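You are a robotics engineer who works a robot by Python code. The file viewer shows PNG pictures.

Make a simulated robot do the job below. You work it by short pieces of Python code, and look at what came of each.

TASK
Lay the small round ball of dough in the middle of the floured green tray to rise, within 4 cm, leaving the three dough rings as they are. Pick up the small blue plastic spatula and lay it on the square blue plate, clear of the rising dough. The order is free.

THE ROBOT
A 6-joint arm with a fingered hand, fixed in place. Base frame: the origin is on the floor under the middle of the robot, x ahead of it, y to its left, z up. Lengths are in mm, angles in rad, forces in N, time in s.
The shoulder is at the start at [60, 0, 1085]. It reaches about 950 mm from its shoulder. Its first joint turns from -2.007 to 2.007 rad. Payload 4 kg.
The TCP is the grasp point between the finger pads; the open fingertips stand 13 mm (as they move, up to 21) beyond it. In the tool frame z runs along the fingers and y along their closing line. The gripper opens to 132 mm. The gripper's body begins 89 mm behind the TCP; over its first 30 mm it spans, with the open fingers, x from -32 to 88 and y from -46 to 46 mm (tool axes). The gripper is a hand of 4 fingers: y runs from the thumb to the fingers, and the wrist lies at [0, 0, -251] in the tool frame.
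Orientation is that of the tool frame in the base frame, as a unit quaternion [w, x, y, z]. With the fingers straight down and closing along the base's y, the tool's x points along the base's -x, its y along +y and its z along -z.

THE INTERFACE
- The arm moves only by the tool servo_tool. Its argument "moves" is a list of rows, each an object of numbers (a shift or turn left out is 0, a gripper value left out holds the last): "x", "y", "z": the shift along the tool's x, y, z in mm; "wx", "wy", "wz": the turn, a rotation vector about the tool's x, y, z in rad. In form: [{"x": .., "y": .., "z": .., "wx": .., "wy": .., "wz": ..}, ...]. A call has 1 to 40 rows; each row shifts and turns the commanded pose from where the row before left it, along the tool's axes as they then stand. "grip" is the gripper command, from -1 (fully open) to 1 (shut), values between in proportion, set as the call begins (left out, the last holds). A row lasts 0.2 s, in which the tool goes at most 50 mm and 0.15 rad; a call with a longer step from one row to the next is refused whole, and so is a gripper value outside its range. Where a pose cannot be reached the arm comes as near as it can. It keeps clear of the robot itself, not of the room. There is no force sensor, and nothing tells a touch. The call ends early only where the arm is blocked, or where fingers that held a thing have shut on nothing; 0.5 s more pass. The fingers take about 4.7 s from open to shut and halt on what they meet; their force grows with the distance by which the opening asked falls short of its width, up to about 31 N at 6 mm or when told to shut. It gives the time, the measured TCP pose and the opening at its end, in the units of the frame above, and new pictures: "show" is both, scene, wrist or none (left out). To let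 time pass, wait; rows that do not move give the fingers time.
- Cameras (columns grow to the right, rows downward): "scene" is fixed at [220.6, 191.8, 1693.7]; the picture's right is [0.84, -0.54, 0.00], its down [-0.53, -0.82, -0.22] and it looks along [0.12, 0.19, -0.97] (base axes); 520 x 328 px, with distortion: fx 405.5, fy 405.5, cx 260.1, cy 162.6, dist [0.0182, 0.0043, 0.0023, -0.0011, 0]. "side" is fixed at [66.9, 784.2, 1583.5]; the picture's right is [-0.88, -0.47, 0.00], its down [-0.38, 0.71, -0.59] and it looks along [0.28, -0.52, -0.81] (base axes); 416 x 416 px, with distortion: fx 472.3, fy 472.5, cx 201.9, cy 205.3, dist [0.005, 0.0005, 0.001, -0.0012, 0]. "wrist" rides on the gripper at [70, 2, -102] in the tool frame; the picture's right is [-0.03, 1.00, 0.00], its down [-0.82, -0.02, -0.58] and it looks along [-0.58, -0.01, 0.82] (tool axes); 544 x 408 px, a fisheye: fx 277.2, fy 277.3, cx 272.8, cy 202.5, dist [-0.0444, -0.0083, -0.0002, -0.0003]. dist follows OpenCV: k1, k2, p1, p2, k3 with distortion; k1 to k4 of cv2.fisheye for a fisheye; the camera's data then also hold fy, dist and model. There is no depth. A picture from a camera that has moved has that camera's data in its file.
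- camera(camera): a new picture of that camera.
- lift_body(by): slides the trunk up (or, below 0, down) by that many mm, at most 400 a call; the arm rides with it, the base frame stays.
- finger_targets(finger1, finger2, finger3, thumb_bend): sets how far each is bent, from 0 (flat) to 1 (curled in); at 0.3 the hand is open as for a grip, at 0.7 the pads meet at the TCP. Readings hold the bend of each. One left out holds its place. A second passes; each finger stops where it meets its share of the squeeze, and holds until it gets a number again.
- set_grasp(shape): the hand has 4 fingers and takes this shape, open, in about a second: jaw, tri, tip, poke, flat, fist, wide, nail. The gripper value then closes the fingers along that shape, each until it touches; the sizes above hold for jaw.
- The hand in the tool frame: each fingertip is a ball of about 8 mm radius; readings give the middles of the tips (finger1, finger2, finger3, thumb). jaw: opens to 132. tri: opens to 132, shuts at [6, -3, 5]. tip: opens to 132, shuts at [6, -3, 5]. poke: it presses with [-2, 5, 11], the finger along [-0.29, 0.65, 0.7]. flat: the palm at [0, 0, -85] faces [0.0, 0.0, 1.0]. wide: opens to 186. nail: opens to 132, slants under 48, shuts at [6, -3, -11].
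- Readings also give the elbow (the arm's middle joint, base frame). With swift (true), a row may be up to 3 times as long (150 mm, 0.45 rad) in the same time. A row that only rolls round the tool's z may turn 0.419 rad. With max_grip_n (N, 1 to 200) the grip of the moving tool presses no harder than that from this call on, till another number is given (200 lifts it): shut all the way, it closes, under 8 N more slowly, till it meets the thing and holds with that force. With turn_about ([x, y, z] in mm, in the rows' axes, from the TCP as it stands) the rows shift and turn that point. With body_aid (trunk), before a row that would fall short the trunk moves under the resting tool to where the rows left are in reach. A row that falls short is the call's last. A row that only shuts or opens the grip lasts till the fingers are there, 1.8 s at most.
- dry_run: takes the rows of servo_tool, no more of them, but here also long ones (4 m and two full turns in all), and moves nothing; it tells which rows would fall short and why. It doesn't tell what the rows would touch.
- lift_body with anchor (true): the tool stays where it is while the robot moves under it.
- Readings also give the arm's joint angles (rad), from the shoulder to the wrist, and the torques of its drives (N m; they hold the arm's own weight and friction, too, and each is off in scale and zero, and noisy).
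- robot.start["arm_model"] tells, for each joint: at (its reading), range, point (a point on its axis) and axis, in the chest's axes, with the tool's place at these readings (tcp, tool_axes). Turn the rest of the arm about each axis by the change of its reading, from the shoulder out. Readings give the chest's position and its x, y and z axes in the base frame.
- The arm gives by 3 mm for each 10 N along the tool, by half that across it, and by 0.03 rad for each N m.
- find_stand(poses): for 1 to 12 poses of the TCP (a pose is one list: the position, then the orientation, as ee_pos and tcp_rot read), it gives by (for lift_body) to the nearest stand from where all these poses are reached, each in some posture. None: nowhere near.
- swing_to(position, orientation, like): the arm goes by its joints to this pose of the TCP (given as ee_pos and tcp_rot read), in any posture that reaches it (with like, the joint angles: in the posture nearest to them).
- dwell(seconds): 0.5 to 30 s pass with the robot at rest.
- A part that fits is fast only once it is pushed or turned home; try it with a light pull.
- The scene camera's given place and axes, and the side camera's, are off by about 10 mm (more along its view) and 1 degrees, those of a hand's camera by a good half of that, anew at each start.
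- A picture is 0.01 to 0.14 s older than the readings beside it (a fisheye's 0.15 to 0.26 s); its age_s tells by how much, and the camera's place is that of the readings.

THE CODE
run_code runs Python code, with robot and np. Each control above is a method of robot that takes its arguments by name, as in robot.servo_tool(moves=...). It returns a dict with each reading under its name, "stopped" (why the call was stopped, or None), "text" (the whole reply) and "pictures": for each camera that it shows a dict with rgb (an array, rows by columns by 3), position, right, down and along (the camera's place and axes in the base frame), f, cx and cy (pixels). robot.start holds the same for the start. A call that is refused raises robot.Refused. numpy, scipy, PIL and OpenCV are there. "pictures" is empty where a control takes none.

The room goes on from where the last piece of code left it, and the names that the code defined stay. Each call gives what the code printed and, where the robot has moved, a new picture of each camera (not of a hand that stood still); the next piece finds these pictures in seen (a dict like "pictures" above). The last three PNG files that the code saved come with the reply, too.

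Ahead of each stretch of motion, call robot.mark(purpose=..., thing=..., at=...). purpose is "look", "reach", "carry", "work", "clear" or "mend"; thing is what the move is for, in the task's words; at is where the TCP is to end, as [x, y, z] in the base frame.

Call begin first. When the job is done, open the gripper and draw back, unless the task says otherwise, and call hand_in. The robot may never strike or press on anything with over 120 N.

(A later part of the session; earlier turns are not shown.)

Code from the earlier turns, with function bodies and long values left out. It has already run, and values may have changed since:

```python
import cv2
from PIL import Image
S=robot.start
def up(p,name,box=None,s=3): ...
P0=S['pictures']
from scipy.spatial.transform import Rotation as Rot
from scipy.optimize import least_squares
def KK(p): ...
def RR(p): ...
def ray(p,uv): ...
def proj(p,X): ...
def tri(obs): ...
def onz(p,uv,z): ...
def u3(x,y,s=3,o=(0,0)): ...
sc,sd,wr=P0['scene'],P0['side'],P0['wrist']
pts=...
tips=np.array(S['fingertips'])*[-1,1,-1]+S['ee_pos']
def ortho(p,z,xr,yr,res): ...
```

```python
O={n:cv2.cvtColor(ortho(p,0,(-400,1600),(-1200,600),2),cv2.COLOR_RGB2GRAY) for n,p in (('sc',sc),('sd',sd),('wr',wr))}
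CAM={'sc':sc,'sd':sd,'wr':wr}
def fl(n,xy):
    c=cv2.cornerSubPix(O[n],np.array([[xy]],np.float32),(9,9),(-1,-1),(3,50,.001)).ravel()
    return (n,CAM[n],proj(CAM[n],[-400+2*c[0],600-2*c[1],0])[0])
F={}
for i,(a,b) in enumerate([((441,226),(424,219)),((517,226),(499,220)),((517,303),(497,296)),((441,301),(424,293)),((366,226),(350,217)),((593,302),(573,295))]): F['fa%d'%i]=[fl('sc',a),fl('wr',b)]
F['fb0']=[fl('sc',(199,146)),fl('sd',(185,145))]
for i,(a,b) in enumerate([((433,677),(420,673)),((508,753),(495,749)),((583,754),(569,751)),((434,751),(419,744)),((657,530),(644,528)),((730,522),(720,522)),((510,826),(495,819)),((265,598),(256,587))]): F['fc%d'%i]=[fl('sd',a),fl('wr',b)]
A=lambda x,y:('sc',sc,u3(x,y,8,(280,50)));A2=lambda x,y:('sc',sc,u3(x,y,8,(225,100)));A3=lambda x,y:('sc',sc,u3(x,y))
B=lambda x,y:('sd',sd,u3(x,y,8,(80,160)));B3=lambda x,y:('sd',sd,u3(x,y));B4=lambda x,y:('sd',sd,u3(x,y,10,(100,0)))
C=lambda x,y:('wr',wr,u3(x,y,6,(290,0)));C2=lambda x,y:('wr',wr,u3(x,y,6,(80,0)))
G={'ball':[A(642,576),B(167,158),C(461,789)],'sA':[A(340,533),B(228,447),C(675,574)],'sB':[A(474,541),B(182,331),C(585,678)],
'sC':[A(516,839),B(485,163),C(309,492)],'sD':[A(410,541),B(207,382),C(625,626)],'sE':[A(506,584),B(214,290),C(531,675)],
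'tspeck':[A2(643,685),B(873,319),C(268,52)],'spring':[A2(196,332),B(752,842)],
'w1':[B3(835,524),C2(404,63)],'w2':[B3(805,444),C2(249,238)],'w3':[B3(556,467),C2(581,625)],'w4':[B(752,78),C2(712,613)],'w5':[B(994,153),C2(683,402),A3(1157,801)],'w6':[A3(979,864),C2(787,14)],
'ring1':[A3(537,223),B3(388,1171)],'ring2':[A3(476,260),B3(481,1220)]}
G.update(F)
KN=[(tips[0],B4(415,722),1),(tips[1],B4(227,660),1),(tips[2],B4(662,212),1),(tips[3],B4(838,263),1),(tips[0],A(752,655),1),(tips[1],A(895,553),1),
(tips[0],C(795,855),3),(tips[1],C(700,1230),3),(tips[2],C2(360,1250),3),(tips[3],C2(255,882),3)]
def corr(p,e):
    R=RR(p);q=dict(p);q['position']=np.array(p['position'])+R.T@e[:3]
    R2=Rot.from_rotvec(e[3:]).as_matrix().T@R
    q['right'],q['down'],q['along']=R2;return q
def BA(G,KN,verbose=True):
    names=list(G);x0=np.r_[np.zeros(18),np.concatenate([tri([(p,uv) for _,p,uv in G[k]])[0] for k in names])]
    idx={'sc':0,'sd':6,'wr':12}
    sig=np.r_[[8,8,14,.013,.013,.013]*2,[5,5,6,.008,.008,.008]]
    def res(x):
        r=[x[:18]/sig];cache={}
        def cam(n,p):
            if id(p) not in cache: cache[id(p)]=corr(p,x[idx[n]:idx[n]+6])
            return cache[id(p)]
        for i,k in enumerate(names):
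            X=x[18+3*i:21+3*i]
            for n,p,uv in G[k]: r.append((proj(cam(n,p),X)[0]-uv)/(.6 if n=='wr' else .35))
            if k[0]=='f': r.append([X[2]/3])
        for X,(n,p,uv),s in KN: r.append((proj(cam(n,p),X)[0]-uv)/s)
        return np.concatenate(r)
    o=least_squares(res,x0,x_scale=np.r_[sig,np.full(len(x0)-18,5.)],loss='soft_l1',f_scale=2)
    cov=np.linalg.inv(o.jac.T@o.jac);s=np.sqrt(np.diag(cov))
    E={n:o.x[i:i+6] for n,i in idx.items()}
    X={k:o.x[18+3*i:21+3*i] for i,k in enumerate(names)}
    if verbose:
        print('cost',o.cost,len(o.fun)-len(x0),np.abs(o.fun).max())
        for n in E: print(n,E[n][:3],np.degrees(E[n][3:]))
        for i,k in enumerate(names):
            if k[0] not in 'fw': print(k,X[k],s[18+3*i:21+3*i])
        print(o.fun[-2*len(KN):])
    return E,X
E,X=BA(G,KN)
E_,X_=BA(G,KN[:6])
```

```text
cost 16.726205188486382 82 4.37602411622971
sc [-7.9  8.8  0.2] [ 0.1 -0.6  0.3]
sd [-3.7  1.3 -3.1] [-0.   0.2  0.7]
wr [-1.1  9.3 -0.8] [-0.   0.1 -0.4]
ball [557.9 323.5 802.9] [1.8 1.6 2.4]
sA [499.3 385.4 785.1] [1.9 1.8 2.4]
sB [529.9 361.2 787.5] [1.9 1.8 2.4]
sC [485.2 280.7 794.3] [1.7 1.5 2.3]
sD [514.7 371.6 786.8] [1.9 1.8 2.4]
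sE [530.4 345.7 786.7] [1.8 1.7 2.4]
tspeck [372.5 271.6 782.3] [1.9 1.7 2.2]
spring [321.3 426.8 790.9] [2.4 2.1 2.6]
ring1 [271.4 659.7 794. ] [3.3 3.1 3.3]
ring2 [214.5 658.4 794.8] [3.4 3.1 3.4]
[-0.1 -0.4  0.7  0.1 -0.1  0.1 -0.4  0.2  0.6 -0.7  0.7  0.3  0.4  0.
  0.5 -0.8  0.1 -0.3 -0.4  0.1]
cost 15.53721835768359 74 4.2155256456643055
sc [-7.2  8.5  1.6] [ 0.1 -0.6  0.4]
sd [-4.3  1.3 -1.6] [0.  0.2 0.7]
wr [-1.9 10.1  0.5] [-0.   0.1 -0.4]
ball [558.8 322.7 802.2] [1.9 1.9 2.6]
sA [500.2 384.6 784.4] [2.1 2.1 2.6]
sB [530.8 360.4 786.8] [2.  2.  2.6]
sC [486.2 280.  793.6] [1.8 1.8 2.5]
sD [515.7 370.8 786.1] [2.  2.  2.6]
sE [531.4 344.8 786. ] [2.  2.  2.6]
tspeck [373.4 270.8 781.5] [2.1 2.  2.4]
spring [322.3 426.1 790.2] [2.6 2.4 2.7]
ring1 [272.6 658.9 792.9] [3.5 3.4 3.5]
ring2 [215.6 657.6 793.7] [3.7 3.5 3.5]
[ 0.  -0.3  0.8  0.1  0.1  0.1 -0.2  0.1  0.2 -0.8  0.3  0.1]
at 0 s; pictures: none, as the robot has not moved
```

```python
def cc(pics): return {k:corr(p,E[{'scene':'sc','side':'sd','wrist':'wr'}[k]]) for k,p in pics.items()}
Q0=cc(P0);s1,s2,s3=Q0['scene'],Q0['side'],Q0['wrist']
def T2(a,b): return tri([(s1,a[2]),(s2,b[2])])
print('shoulder -x',T2(A2(322,610),B(1005,503)))
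print('shoulder +x',T2(A2(440,545),B(873,430)))
print('tip -x',T2(A2(465,818),B(1130,220)))
print('tip +x',T2(A2(585,745),B(1003,175)))
print('rib end',T2(A2(405,635),B(970,385)))
for n,p in zip('ab',(s1,s2)):
    im=ortho(p,830,(100,750),(180,760),.5).copy()
    for x in range(100,750,50): cv2.line(im,((x-100)*2,0),((x-100)*2,12),(255,255,0),1);cv2.putText(im,str(x),((x-100)*2,25),0,.45,(255,255,0))
    for y in range(200,760,50): cv2.line(im,(0,(760-y)*2),(12,(760-y)*2),(255,255,0),1);cv2.putText(im,str(y),(14,(760-y)*2),0,.45,(255,255,0))
    Image.fromarray(im).save(n+'.png')
def ball_edge(p,c):
    uv=proj(p,c)[0];im=p['rgb'].astype(np.float32);f=(im[...,1]-im[...,2])/(im.sum(2)+1)
    r0=24/np.linalg.norm(c-p['position'])*p['f'];out=[]
    from scipy.ndimage import map_coordinates as mc
    for a in np.linspace(0,2*np.pi,36,endpoint=False):
        rr=np.arange(.5*r0,1.4*r0,.1);v=mc(f,[uv[1]+rr*np.sin(a),uv[0]+rr*np.cos(a)],order=1)
        i=np.argmax(v<-0.01);out.append(uv+rr[i]*np.array([np.cos(a),np.sin(a)]))
    return np.array(out)
obs=[ray(p,uv) for p in (s1,s2,s3) for uv in ball_edge(p,X['ball'])]
def rb(x):
    s=np.array([1/x[3],1/x[3],1/x[4]]);r=[]
    for o,d in obs:
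        dd=d*s;dd/=np.linalg.norm(dd);r.append((np.linalg.norm(np.cross((o-x[:3])*s,dd))-1)*23)
    return r
o=least_squares(rb,[*X['ball'],23,20],loss='soft_l1');print(o.x,np.std(o.fun))
```

```text
shoulder -x (array([302.7, 332.9, 824.1]), [1.1600195860265288, 1.1600195860266798])
shoulder +x (array([339.8, 330. , 826.8]), [0.5298266334823113, 0.529826633482431])
tip -x (array([302.2, 262.2, 854.6]), [0.8785355570429623, 0.8785355570431179])
tip +x (array([338.8, 261.1, 850.5]), [0.0737229452702056, 0.0737229452702774])
rib end (array([319. , 313.6, 837.6]), [1.8196258953678701, 1.8196258953678852])
[557.5 323.5 803.2  24.2  23.9] 0.5551034475136917
at 0 s; pictures: a.png, b.png
```

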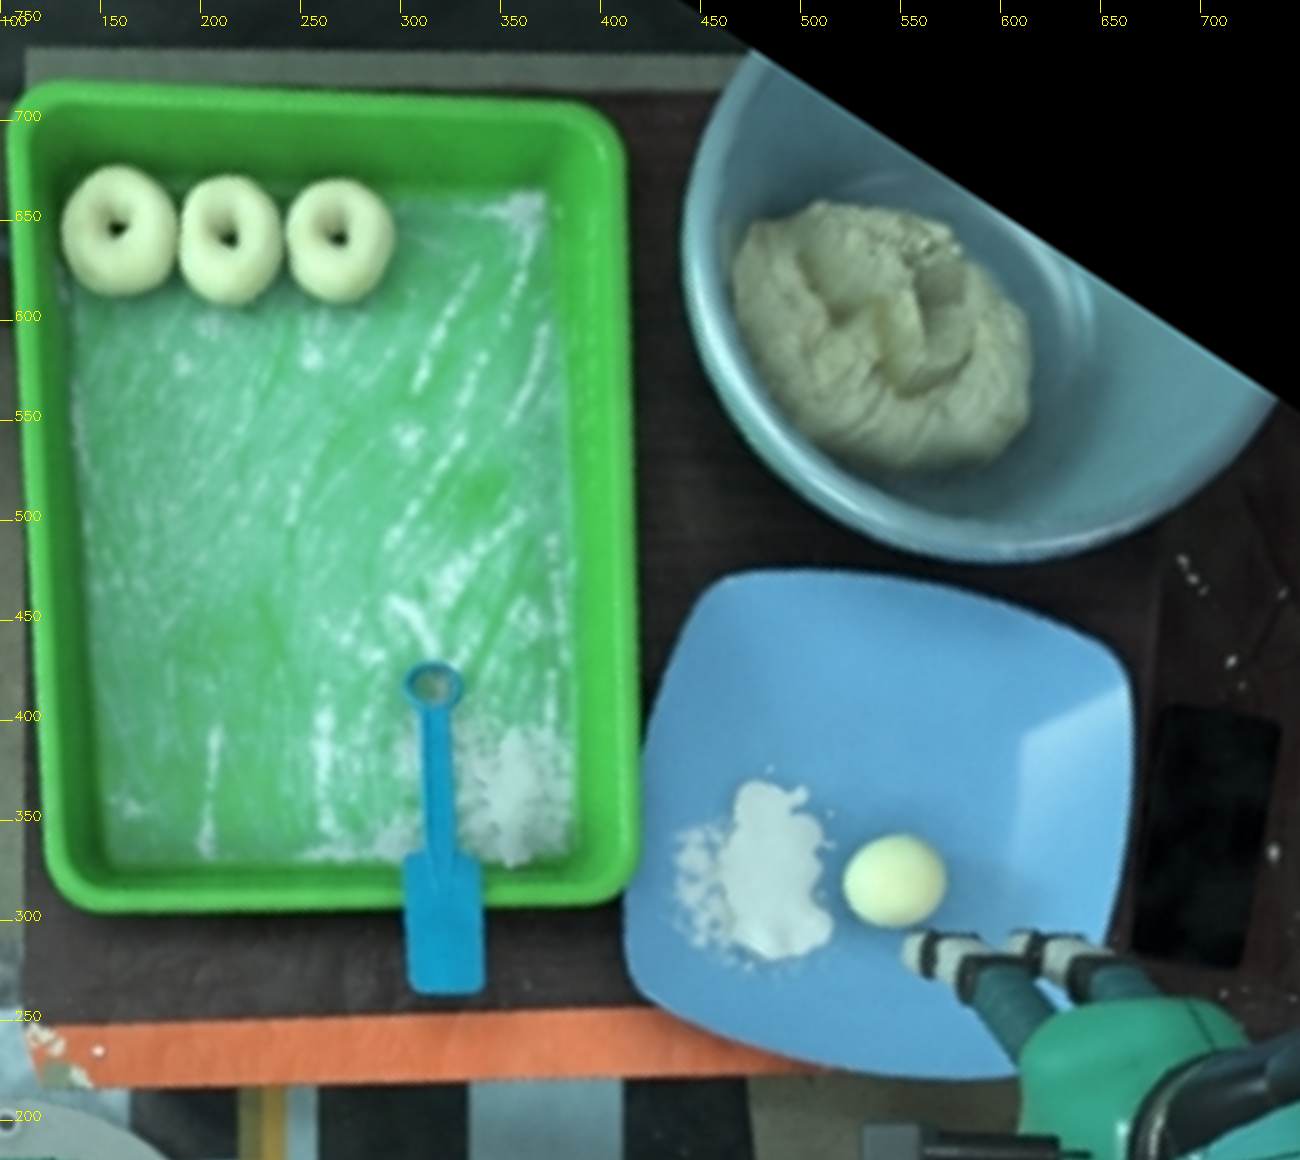

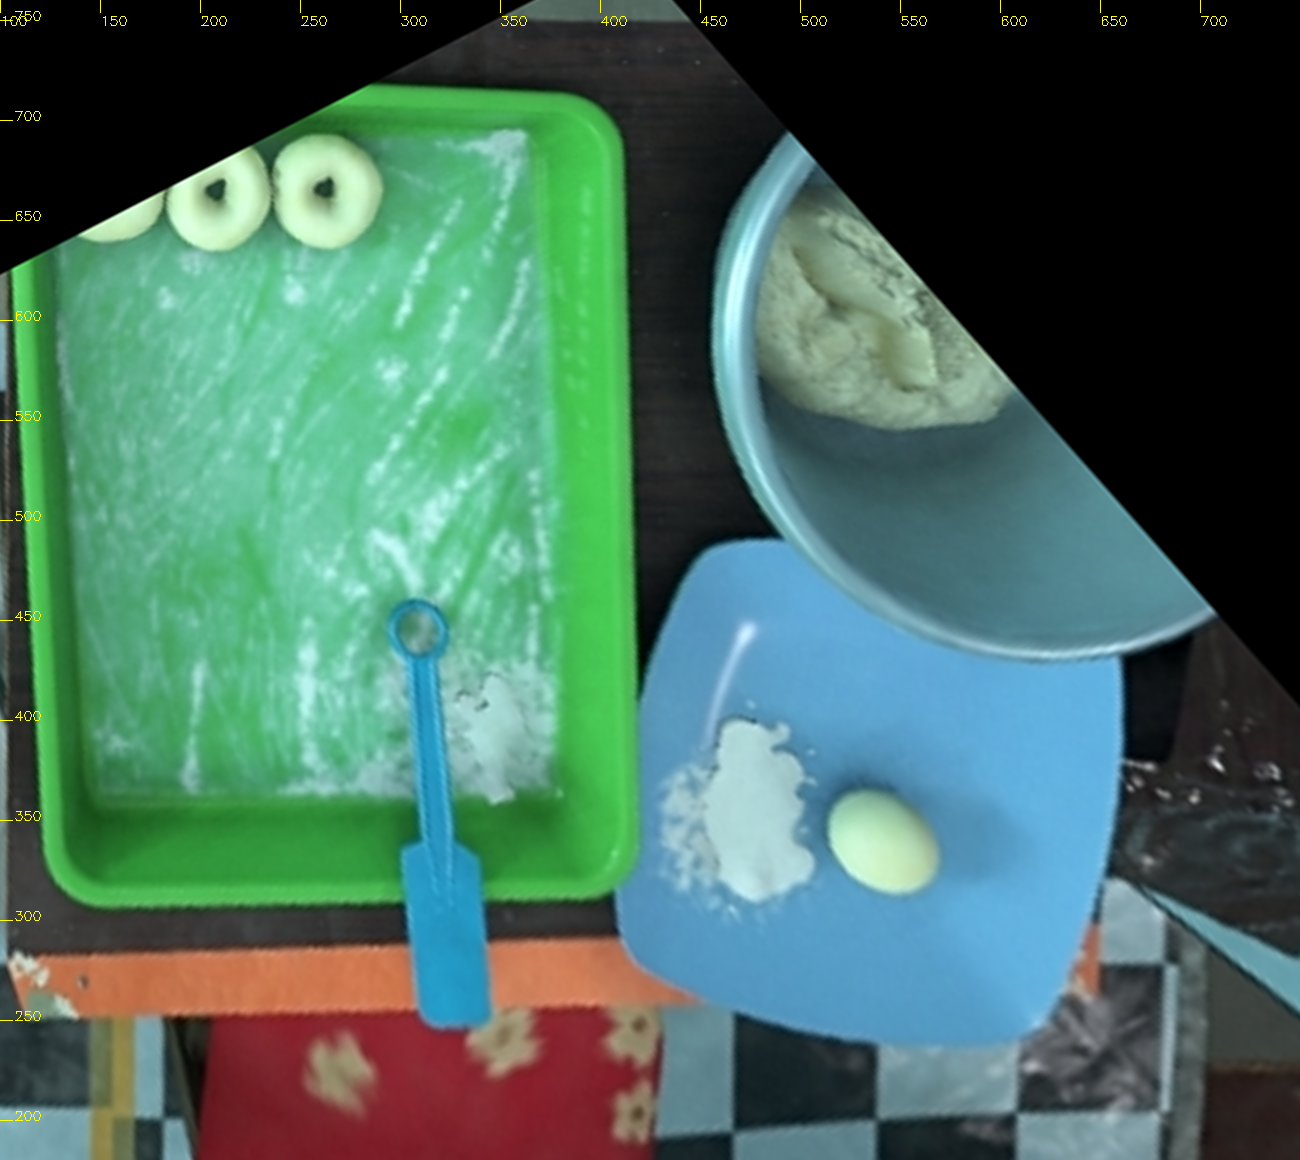

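```python
def sweep(pa,pb,xr,yr,zs,ch=0):
    out=[]
    for z in zs:
        a=ortho(pa,z,xr,yr,1)[...,ch].astype(np.float32);b=ortho(pb,z,xr,yr,1)[...,ch].astype(np.float32)
        a=cv2.GaussianBlur(a,(0,0),1.2)-cv2.GaussianBlur(a,(0,0),8);b=cv2.GaussianBlur(b,(0,0),1.2)-cv2.GaussianBlur(b,(0,0),8)
        out.append(np.corrcoef(a.ravel(),b.ravel())[0,1])
    i=int(np.argmax(out));return float(zs[i]),round(float(out[i]),2)
zs=np.arange(770,810,.5)
print('tray mid',sweep(s1,s2,(220,330),(460,570),zs))
print('tray near',sweep(s1,s2,(170,285),(350,450),zs))
print('table',sweep(s1,s2,(170,280),(240,270),zs))
print('flour',sweep(s1,s2,(470,528),(350,395),zs),sweep(s3,s2,(470,528),(350,395),zs))
print('flour2',sweep(s1,s2,(440,472),(290,360),zs),sweep(s3,s2,(440,472),(290,360),zs))
print('flour3',sweep(s1,s2,(490,535),(270,300),zs),sweep(s3,s2,(490,535),(270,300),zs))
ims=[]
for p in (s1,s2,s3):
    im=ortho(p,812,(390,710),(200,510),.6).copy()
    for x in range(400,710,50): u=int((x-390)/.6);cv2.line(im,(u,0),(u,600),(255,255,0),1);cv2.putText(im,str(x),(u,25),0,.45,(255,255,0))
    for y in range(200,510,50): v=int((510-y)/.6);cv2.line(im,(0,v),(600,v),(255,255,0),1);cv2.putText(im,str(y),(14,v),0,.45,(255,255,0))
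    ims.append(im)
Image.fromarray(np.hstack(ims)).save('a.png')
```

```text
tray mid (783.5, 0.99)
tray near (784.5, 0.98)
table (782.5, 1.0)
flour (788.5, 0.86) (788.0, 0.88)
flour2 (790.5, 0.89) (790.0, 0.83)
flour3 (789.0, 0.95) (789.0, 0.94)
at 0 s; pictures: a.png
```

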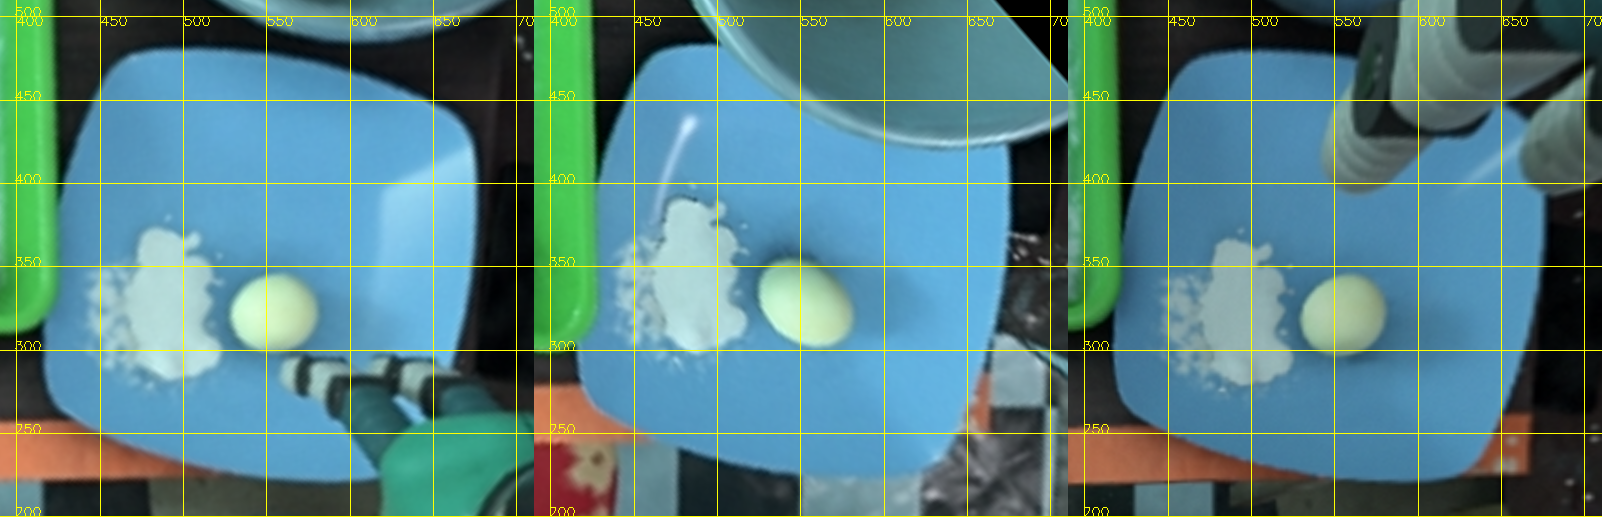

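```python
from scipy.spatial.transform import Slerp
from math import comb
def q2R(q): return Rot.from_quat([q[1],q[2],q[3],q[0]])
R0=q2R([0,0,1,0])
def ori(yaw=0,tilt=0): # yaw about base z, tilt about tool y (deg)
    return Rot.from_euler('z',yaw,degrees=True)*R0*Rot.from_euler('y',tilt,degrees=True)
last=S
def cur(): return np.array(last['ee_pos'],float),q2R(last['tcp_rot'])
def plan(ctrl,R1=None,n=10,rw=(0,1),start=None):
    p0,Ra=start or cur();R1=Ra if R1 is None else R1
    Pn=np.array([p0]+[np.array(c,float) for c in ctrl]);m=len(Pn)-1
    u=np.linspace(0,1,400);Bz=sum(comb(m,i)*((1-u)**(m-i)*u**i)[:,None]*Pn[i] for i in range(m+1))
    L=np.r_[0,np.cumsum(np.linalg.norm(np.diff(Bz,axis=0),axis=1))];L/=max(L[-1],1e-9)
    sl=Slerp([0,1],Rot.concatenate([Ra,R1]));rows=[];p,R=p0,Ra;path=[]
    for k in range(1,n+1):
        t=k/n;s=t*t*(3-2*t)
        pn=np.array([np.interp(s,L,Bz[:,j]) for j in range(3)]);Rn=sl(float(np.clip((s-rw[0])/(rw[1]-rw[0]),0,1)))
        d=R.inv().apply(pn-p);w=(R.inv()*Rn).as_rotvec()
        rows.append(dict(zip(('x','y','z','wx','wy','wz'),map(float,[*d,*w]))));p,R=pn,Rn;path.append((pn,Rn))
    plan.path=path
    return rows
def rep(r):
    global last;last=r
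    print('stopped',r['stopped'],'pos',r['ee_pos'],'rot',r['tcp_rot'],'w',r['grip_width'],'\n tips',r['fingertips'],'\n q',r['joint angles'],'tq',r['joint torques'])
def go(rows,**k):
    r=robot.servo_tool(moves=rows,**k);rep(r);return r
gw=lambda w:1-2*w/132
rows=plan([(557.5,323.5,980),(557.5,323.5,862)],ori(0),12)
d=robot.dry_run(moves=rows);print(d['text'])
robot.mark(purpose='reach',thing='small round ball of dough',at=[557.5,323.5,811])
go(rows,grip=gw(62));
```

```text
every row is in reach
fingertips at the last pose, as now bent (base frame): [[540.0, 399.0, 857.0], [576.0, 399.0, 857.0], [576.0, 251.0, 857.0], [540.0, 251.0, 857.0]]
stopped None pos [557.7, 324.2, 859.8] rot [0.0, 0.0, 1.0, 0.0] w 61.3 
 tips [[17.7, 38.6, 5.0], [-18.0, 38.6, 4.4], [-17.7, -38.0, 5.0], [18.0, -39.1, 5.0]] 
 q [-0.578, 0.963, 0.0, 1.309, 0.0, 0.869, -0.993] tq [0.78, -23.26, -0.11, -5.29, 0.13, -0.05, -0.06]
at 3 s; pictures: scene, wrist, side
```

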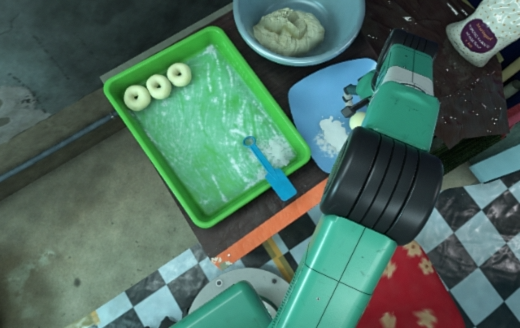

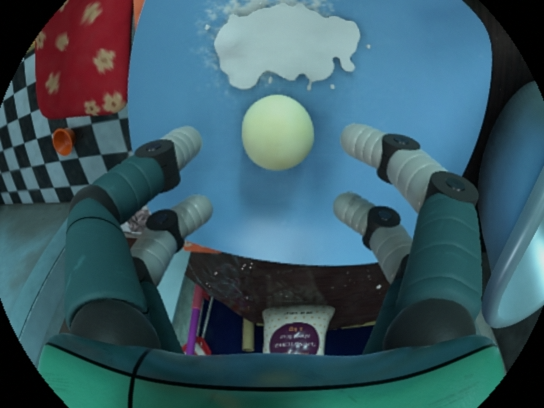

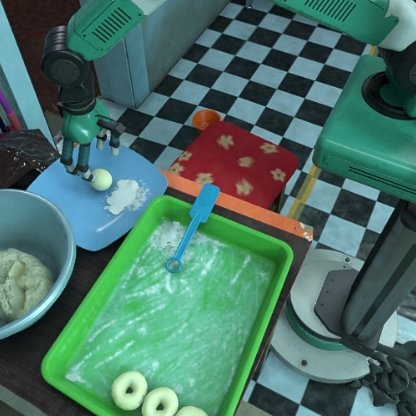

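```python
P1=dict(seen);Q1=cc(P1);L1=last
def wtips(r): return q2R(r['tcp_rot']).apply(np.array(r['fingertips']))+r['ee_pos']
def draw(p,pts,name,box=None,s=3,rad=None):
    box=box or (0,0,p['rgb'].shape[1],p['rgb'].shape[0])
    im=Image.fromarray(p['rgb']).crop(box);im=np.array(im.resize((im.width*s,im.height*s),Image.BICUBIC))
    for i,(X_,uv) in enumerate(zip(pts,proj(p,pts))):
        c=tuple(int(round(v)) for v in (uv-box[:2]+.5)*s-.5);cv2.circle(im,c,2,(255,0,0),-1)
        if rad is not None and rad[i]: cv2.circle(im,c,int(rad[i]/np.linalg.norm(X_-p['position'])*p['f']*s),(255,0,0),1)
    Image.fromarray(im).save(name)
pp=np.array([*wtips(last),X['ball'],X['sA'],X['sB'],X['sC'],X['sD'],X['sE']]);rad=[8]*4+[24]+[0]*5
draw(Q1['wrist'],pp,'a.png',(130,0,420,260),5,rad);draw(Q1['side'],pp,'b.png',(45,110,165,230),9,rad)
obs=[ray(p,uv) for p in (s1,s2,s3,Q1['wrist']) for uv in ball_edge(p,X['ball'])]
o=least_squares(rb,[*X['ball'],23,20],loss='soft_l1');print(o.x,np.std(o.fun))
print(P1['wrist']['position'],P1['wrist']['age_s'],last['chest position'])
r=robot.camera(camera='wrist');print(r['text'])
```

```text
[557.6 323.9 802.9  24.   24.4] 0.7647385598574201
[488.5 325.4 961.1] 0.224 [0.3, 0.3, 1085.6]
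taken
at 3 s; pictures: a.png, b.png
```

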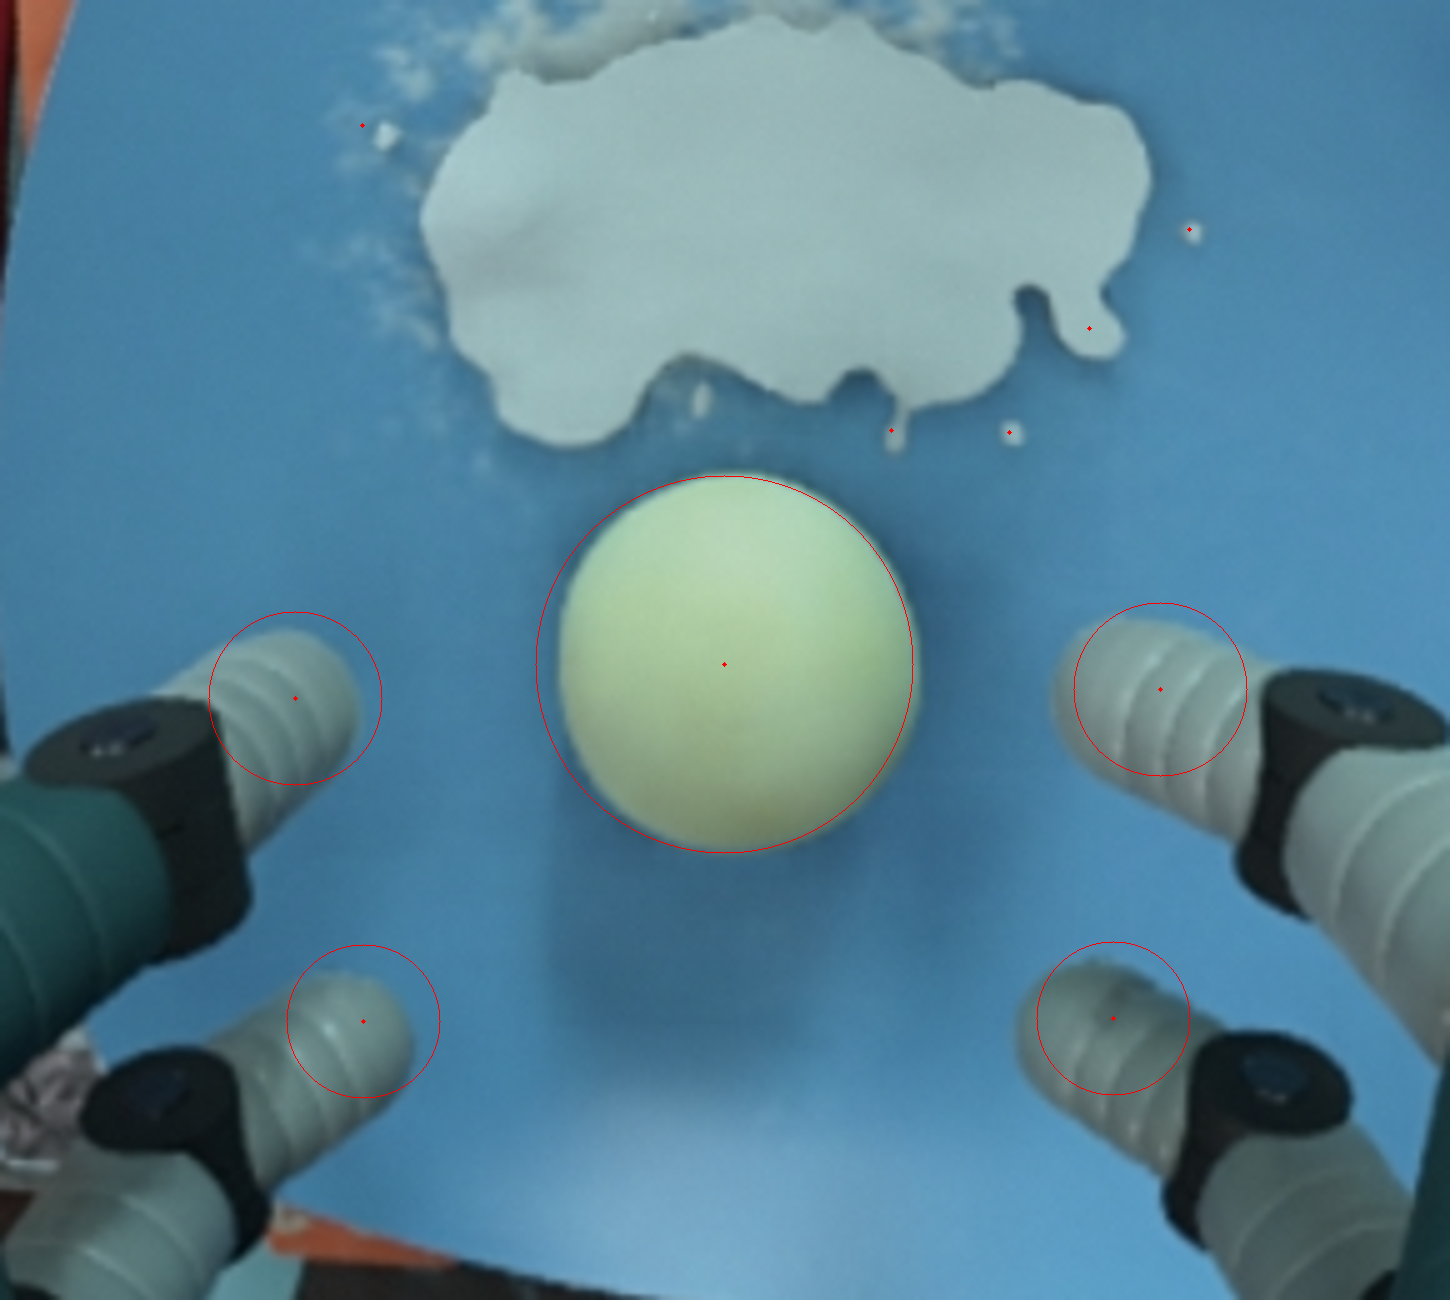

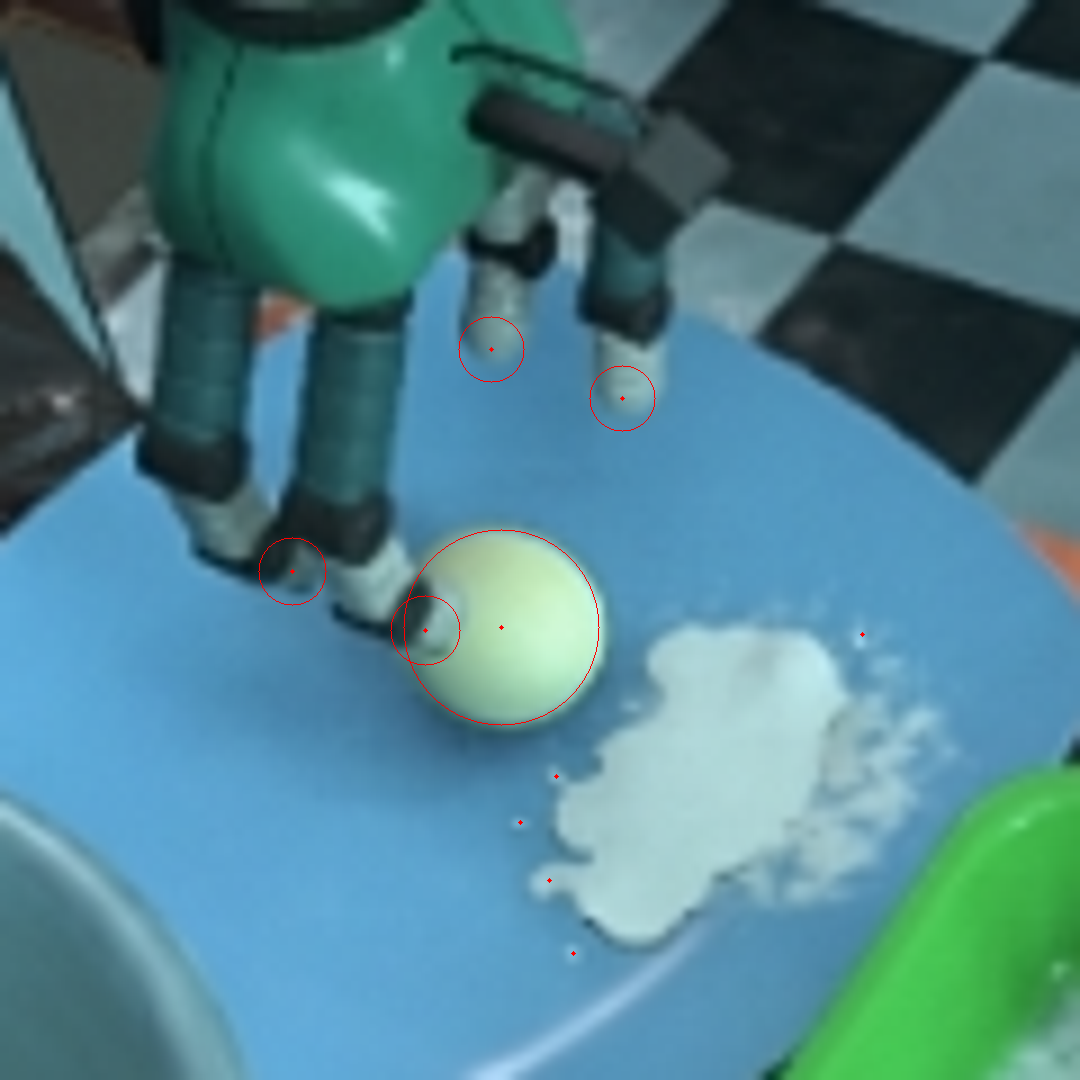

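```python
w1=P1['wrist'];D=lambda x,y:('wr',w1,u3(x,y,5,(130,0)))
for k,uv in dict(ball=(740,663),sA=(1191,232),sB=(1012,434),sC=(386,136),sD=(1094,332),sE=(895,438)).items(): G[k].append(D(*uv))
t1=q2R(L1['tcp_rot']).apply(np.array([[18,38.6,5],[-18,38.6,5],[-18,-38.6,5],[18,-38.6,5]]))+L1['ee_pos']
KN+= [(t1[0],D(1137,700),2),(t1[1],D(1090,1033),2),(t1[2],D(340,1045),2),(t1[3],D(278,712),2)]
E,X=BA(G,KN)
Q0=cc(P0);s1,s2,s3=Q0['scene'],Q0['side'],Q0['wrist'];Q1=cc(P1)
print('tray mid',sweep(s1,s2,(220,330),(460,570),zs),'table',sweep(s1,s2,(170,280),(240,270),zs))
```

```text
cost 29.001058090563948 102 4.50846814115162
sc [-9.3  9.9 -6.1] [ 0.2 -0.7  0.4]
sd [ -3.8   4.3 -11.6] [-0.1  0.2  0.6]
wr [ 0.1  8.6 -2.1] [ 0.   0.1 -0.3]
ball [557.5 326.6 800.5] [1.  0.6 2.1]
sA [498.4 388.5 782.6] [0.8 0.8 1.9]
sB [529.4 364.  784.7] [0.8 0.7 2. ]
sC [485.1 283.6 790.1] [0.8 0.7 1.8]
sD [514.1 374.7 784.2] [0.8 0.7 1.9]
sE [530.5 348.3 783.6] [0.8 0.6 2.1]
tspeck [370.5 273.9 780. ] [1.1 1.1 2. ]
spring [319.  430.5 788.7] [1.3 1.4 2.4]
ring1 [268.6 665.5 792.7] [1.8 2.2 2.9]
ring2 [211.2 664.2 793.6] [1.9 2.3 3. ]
[ 0.2 -1.2  1.2 -0.7 -0.  -0.2 -0.5 -0.2  1.4 -0.4  1.3  0.7 -0.7  0.6
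 -0.5 -0.4 -0.2  0.3 -0.7  0.9  0.6 -0.3  0.7 -1.1  0.9 -1.3  1.2 -0.1]
tray mid (781.5, 0.99) table (780.0, 1.0)
at 3 s; pictures: none, as the robot has not moved
```

```python
robot.mark(purpose='reach',thing='small round ball of dough',at=[557.5,326.3,804.5])
go(plan([(557.5,326.3,804.5)],ori(0),6))
go([{}]*3,grip=1,max_grip_n=4);
```

```text
stopped None pos [558.5, 326.5, 805.1] rot [0.0, 0.0, 1.0, 0.0] w 61.3 
 tips [[17.7, 38.6, 5.0], [-18.0, 38.6, 4.4], [-17.7, -38.0, 5.0], [18.0, -39.1, 5.0]] 
 q [-0.581, 1.058, 0.0, 1.302, 0.0, 0.782, -0.99] tq [-0.12, -24.32, 0.06, -5.13, 0.12, -0.07, -0.01]
stopped None pos [558.3, 326.5, 805.3] rot [0.0, 0.0, 1.0, 0.0] w 7.6 
 tips [[19.0, 12.8, 5.4], [-18.6, 11.9, 6.0], [-17.0, -12.6, 4.0], [18.9, -12.1, 5.6]] 
 q [-0.581, 1.058, 0.0, 1.302, 0.0, 0.782, -0.99] tq [0.18, -23.23, 0.0, -4.89, 0.11, 0.06, -0.01]
at 8 s; pictures: scene, wrist, side
```

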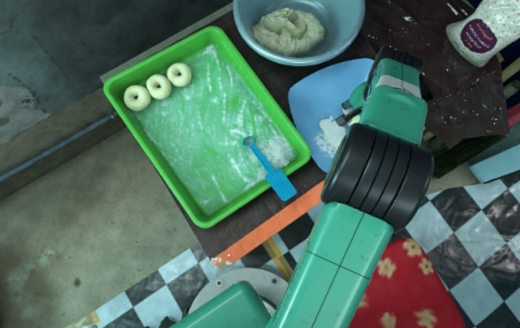

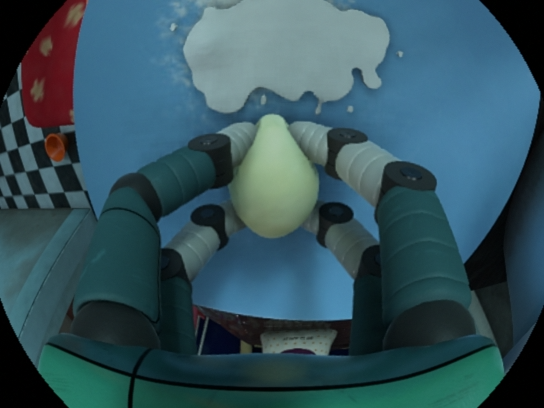

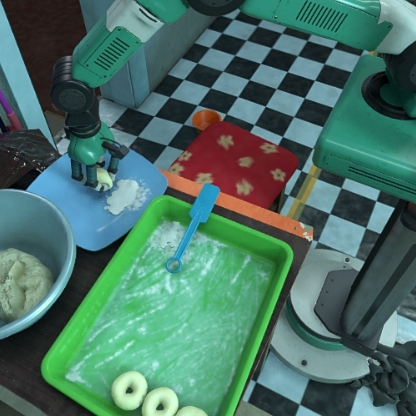

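```python
P2=dict(seen);up(P2['wrist'],'a.png',(170,70,380,280),6);up(P2['side'],'b.png',(55,125,145,215),12)
print(last['text'])
```

```text
time_s: 7.6
ee_pos: [558.3, 326.5, 805.3]
tcp_rot: [0.0, 0.0, 1.0, 0.0]
grip_width: 7.6
shape: jaw
bend: [0.67, 0.67, 0.67, 0.68]
fingertips: [[19.0, 12.8, 5.4], [-18.6, 11.9, 6.0], [-17.0, -12.6, 4.0], [18.9, -12.1, 5.6]]
joint angles: [-0.581, 1.058, 0.0, 1.302, 0.0, 0.782, -0.99]
joint torques: [0.18, -23.23, 0.0, -4.89, 0.11, 0.06, -0.01]
elbow: [358.4, 195.2, 1241.3]
joints allow a turn about the tool's z of: [4.014, -1.92]
trunk travel left (down, up): [-792.0, 198.0]
chest position: [0.2, 0.2, 1085.6]
chest axes: [[1.0, 0.0, 0.0001], [0.0, 1.0, 0.0], [-0.0001, 0.0, 1.0]]
at 8 s; pictures: a.png, b.png
```

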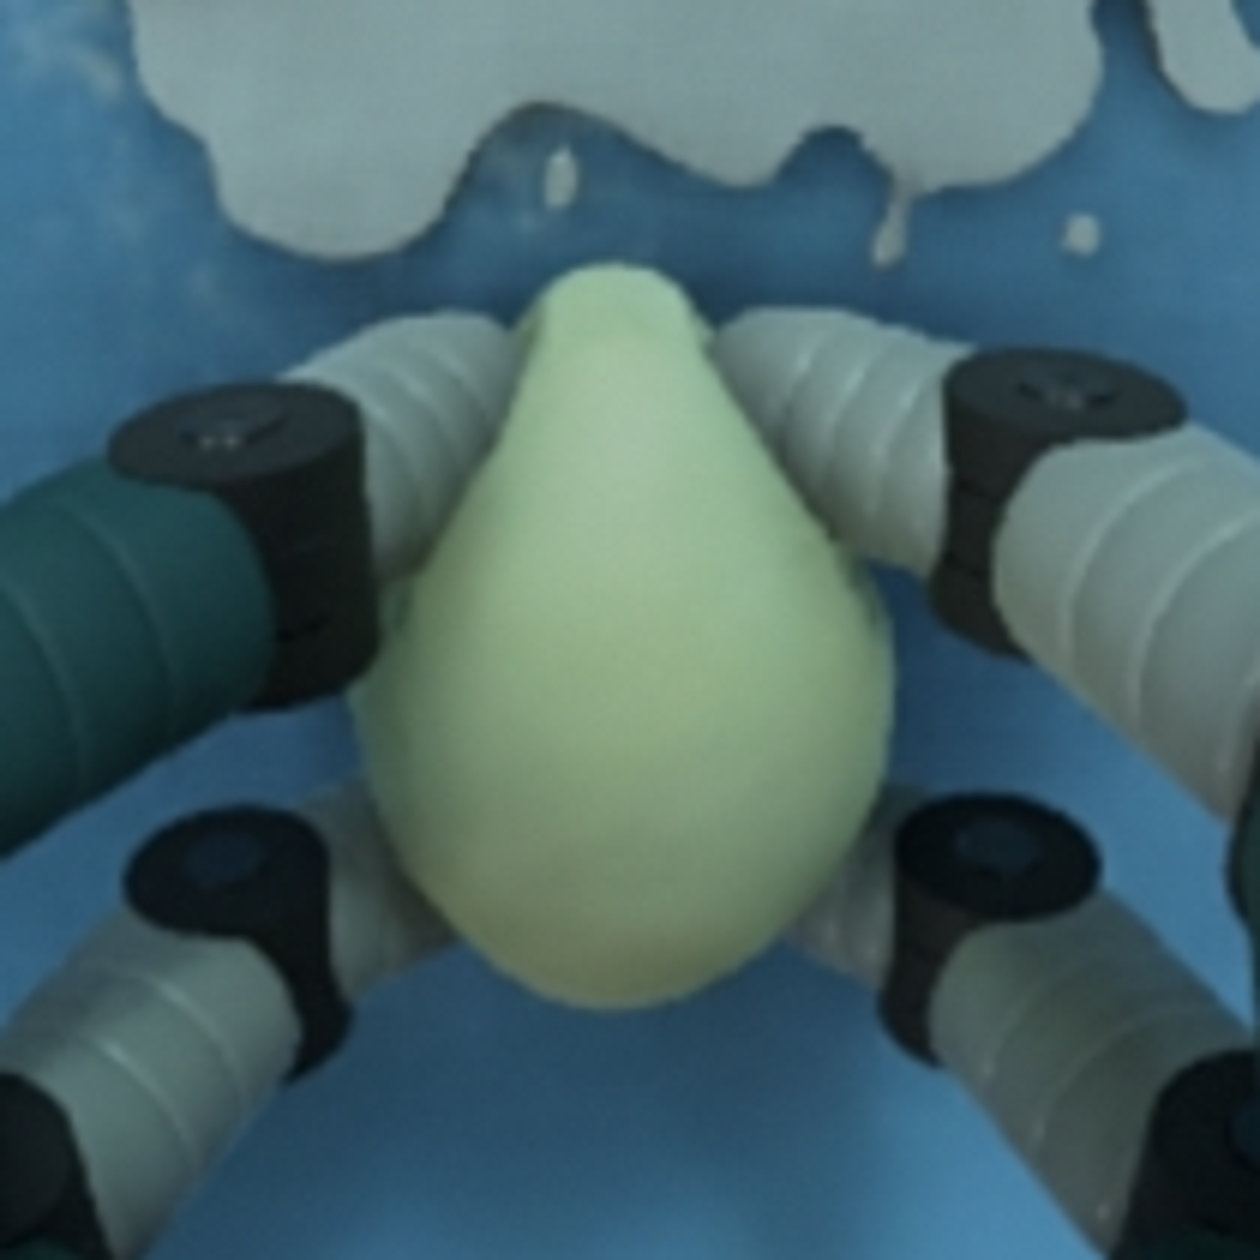

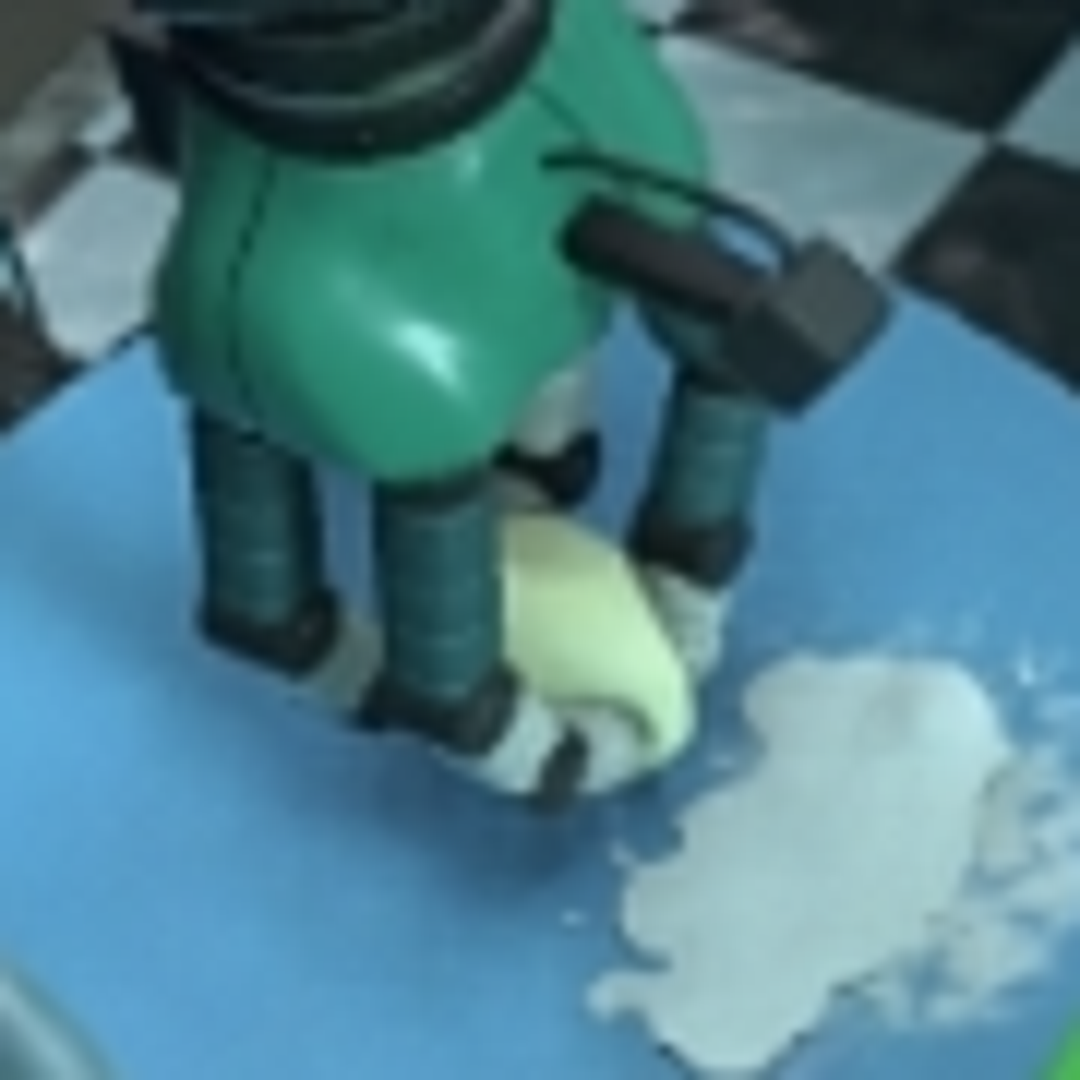

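```python
robot.mark(purpose='mend',thing='small round ball of dough',at=[558.3,326.5,805.3])
go([{}]*2,grip=gw(22));
```

```text
stopped None pos [558.3, 326.5, 804.8] rot [0.0, 0.0, 1.0, 0.0] w 23.3 
 tips [[18.0, 19.0, 5.2], [-17.9, 18.7, 5.0], [-18.5, -19.1, 5.6], [18.9, -18.5, 5.3]] 
 q [-0.581, 1.059, 0.0, 1.302, 0.0, 0.782, -0.99] tq [0.06, -24.48, 0.01, -5.28, 0.13, 0.05, -0.04]
at 9 s; pictures: scene, wrist, side
```

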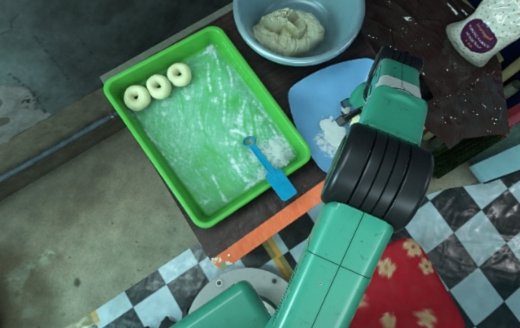

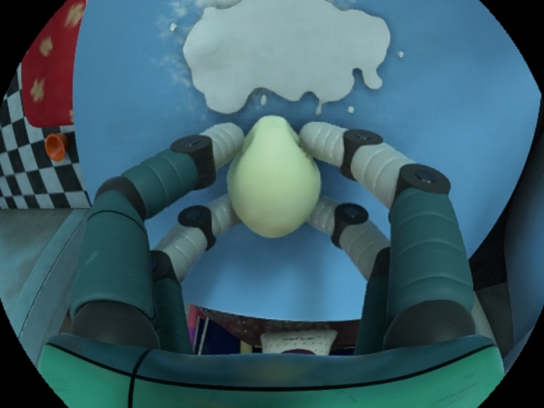

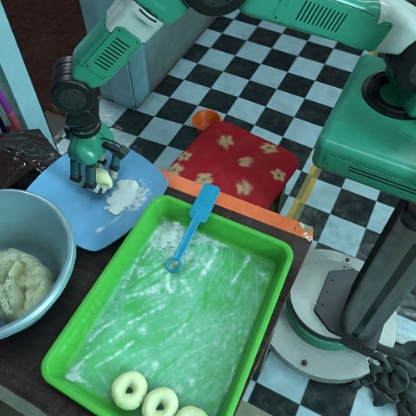

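```python
import time
P3=dict(seen);up(P3['wrist'],'a.png',(170,70,380,280),5)
time.sleep(2)
r=robot.camera(camera='wrist');up(r['pictures']['wrist'],'b.png',(170,70,380,280),5)
r=robot.camera(camera='side');up(r['pictures']['side'],'c.png',(55,125,145,215),12)
```

```text
at 9 s; pictures: a.png, b.png, c.png
```

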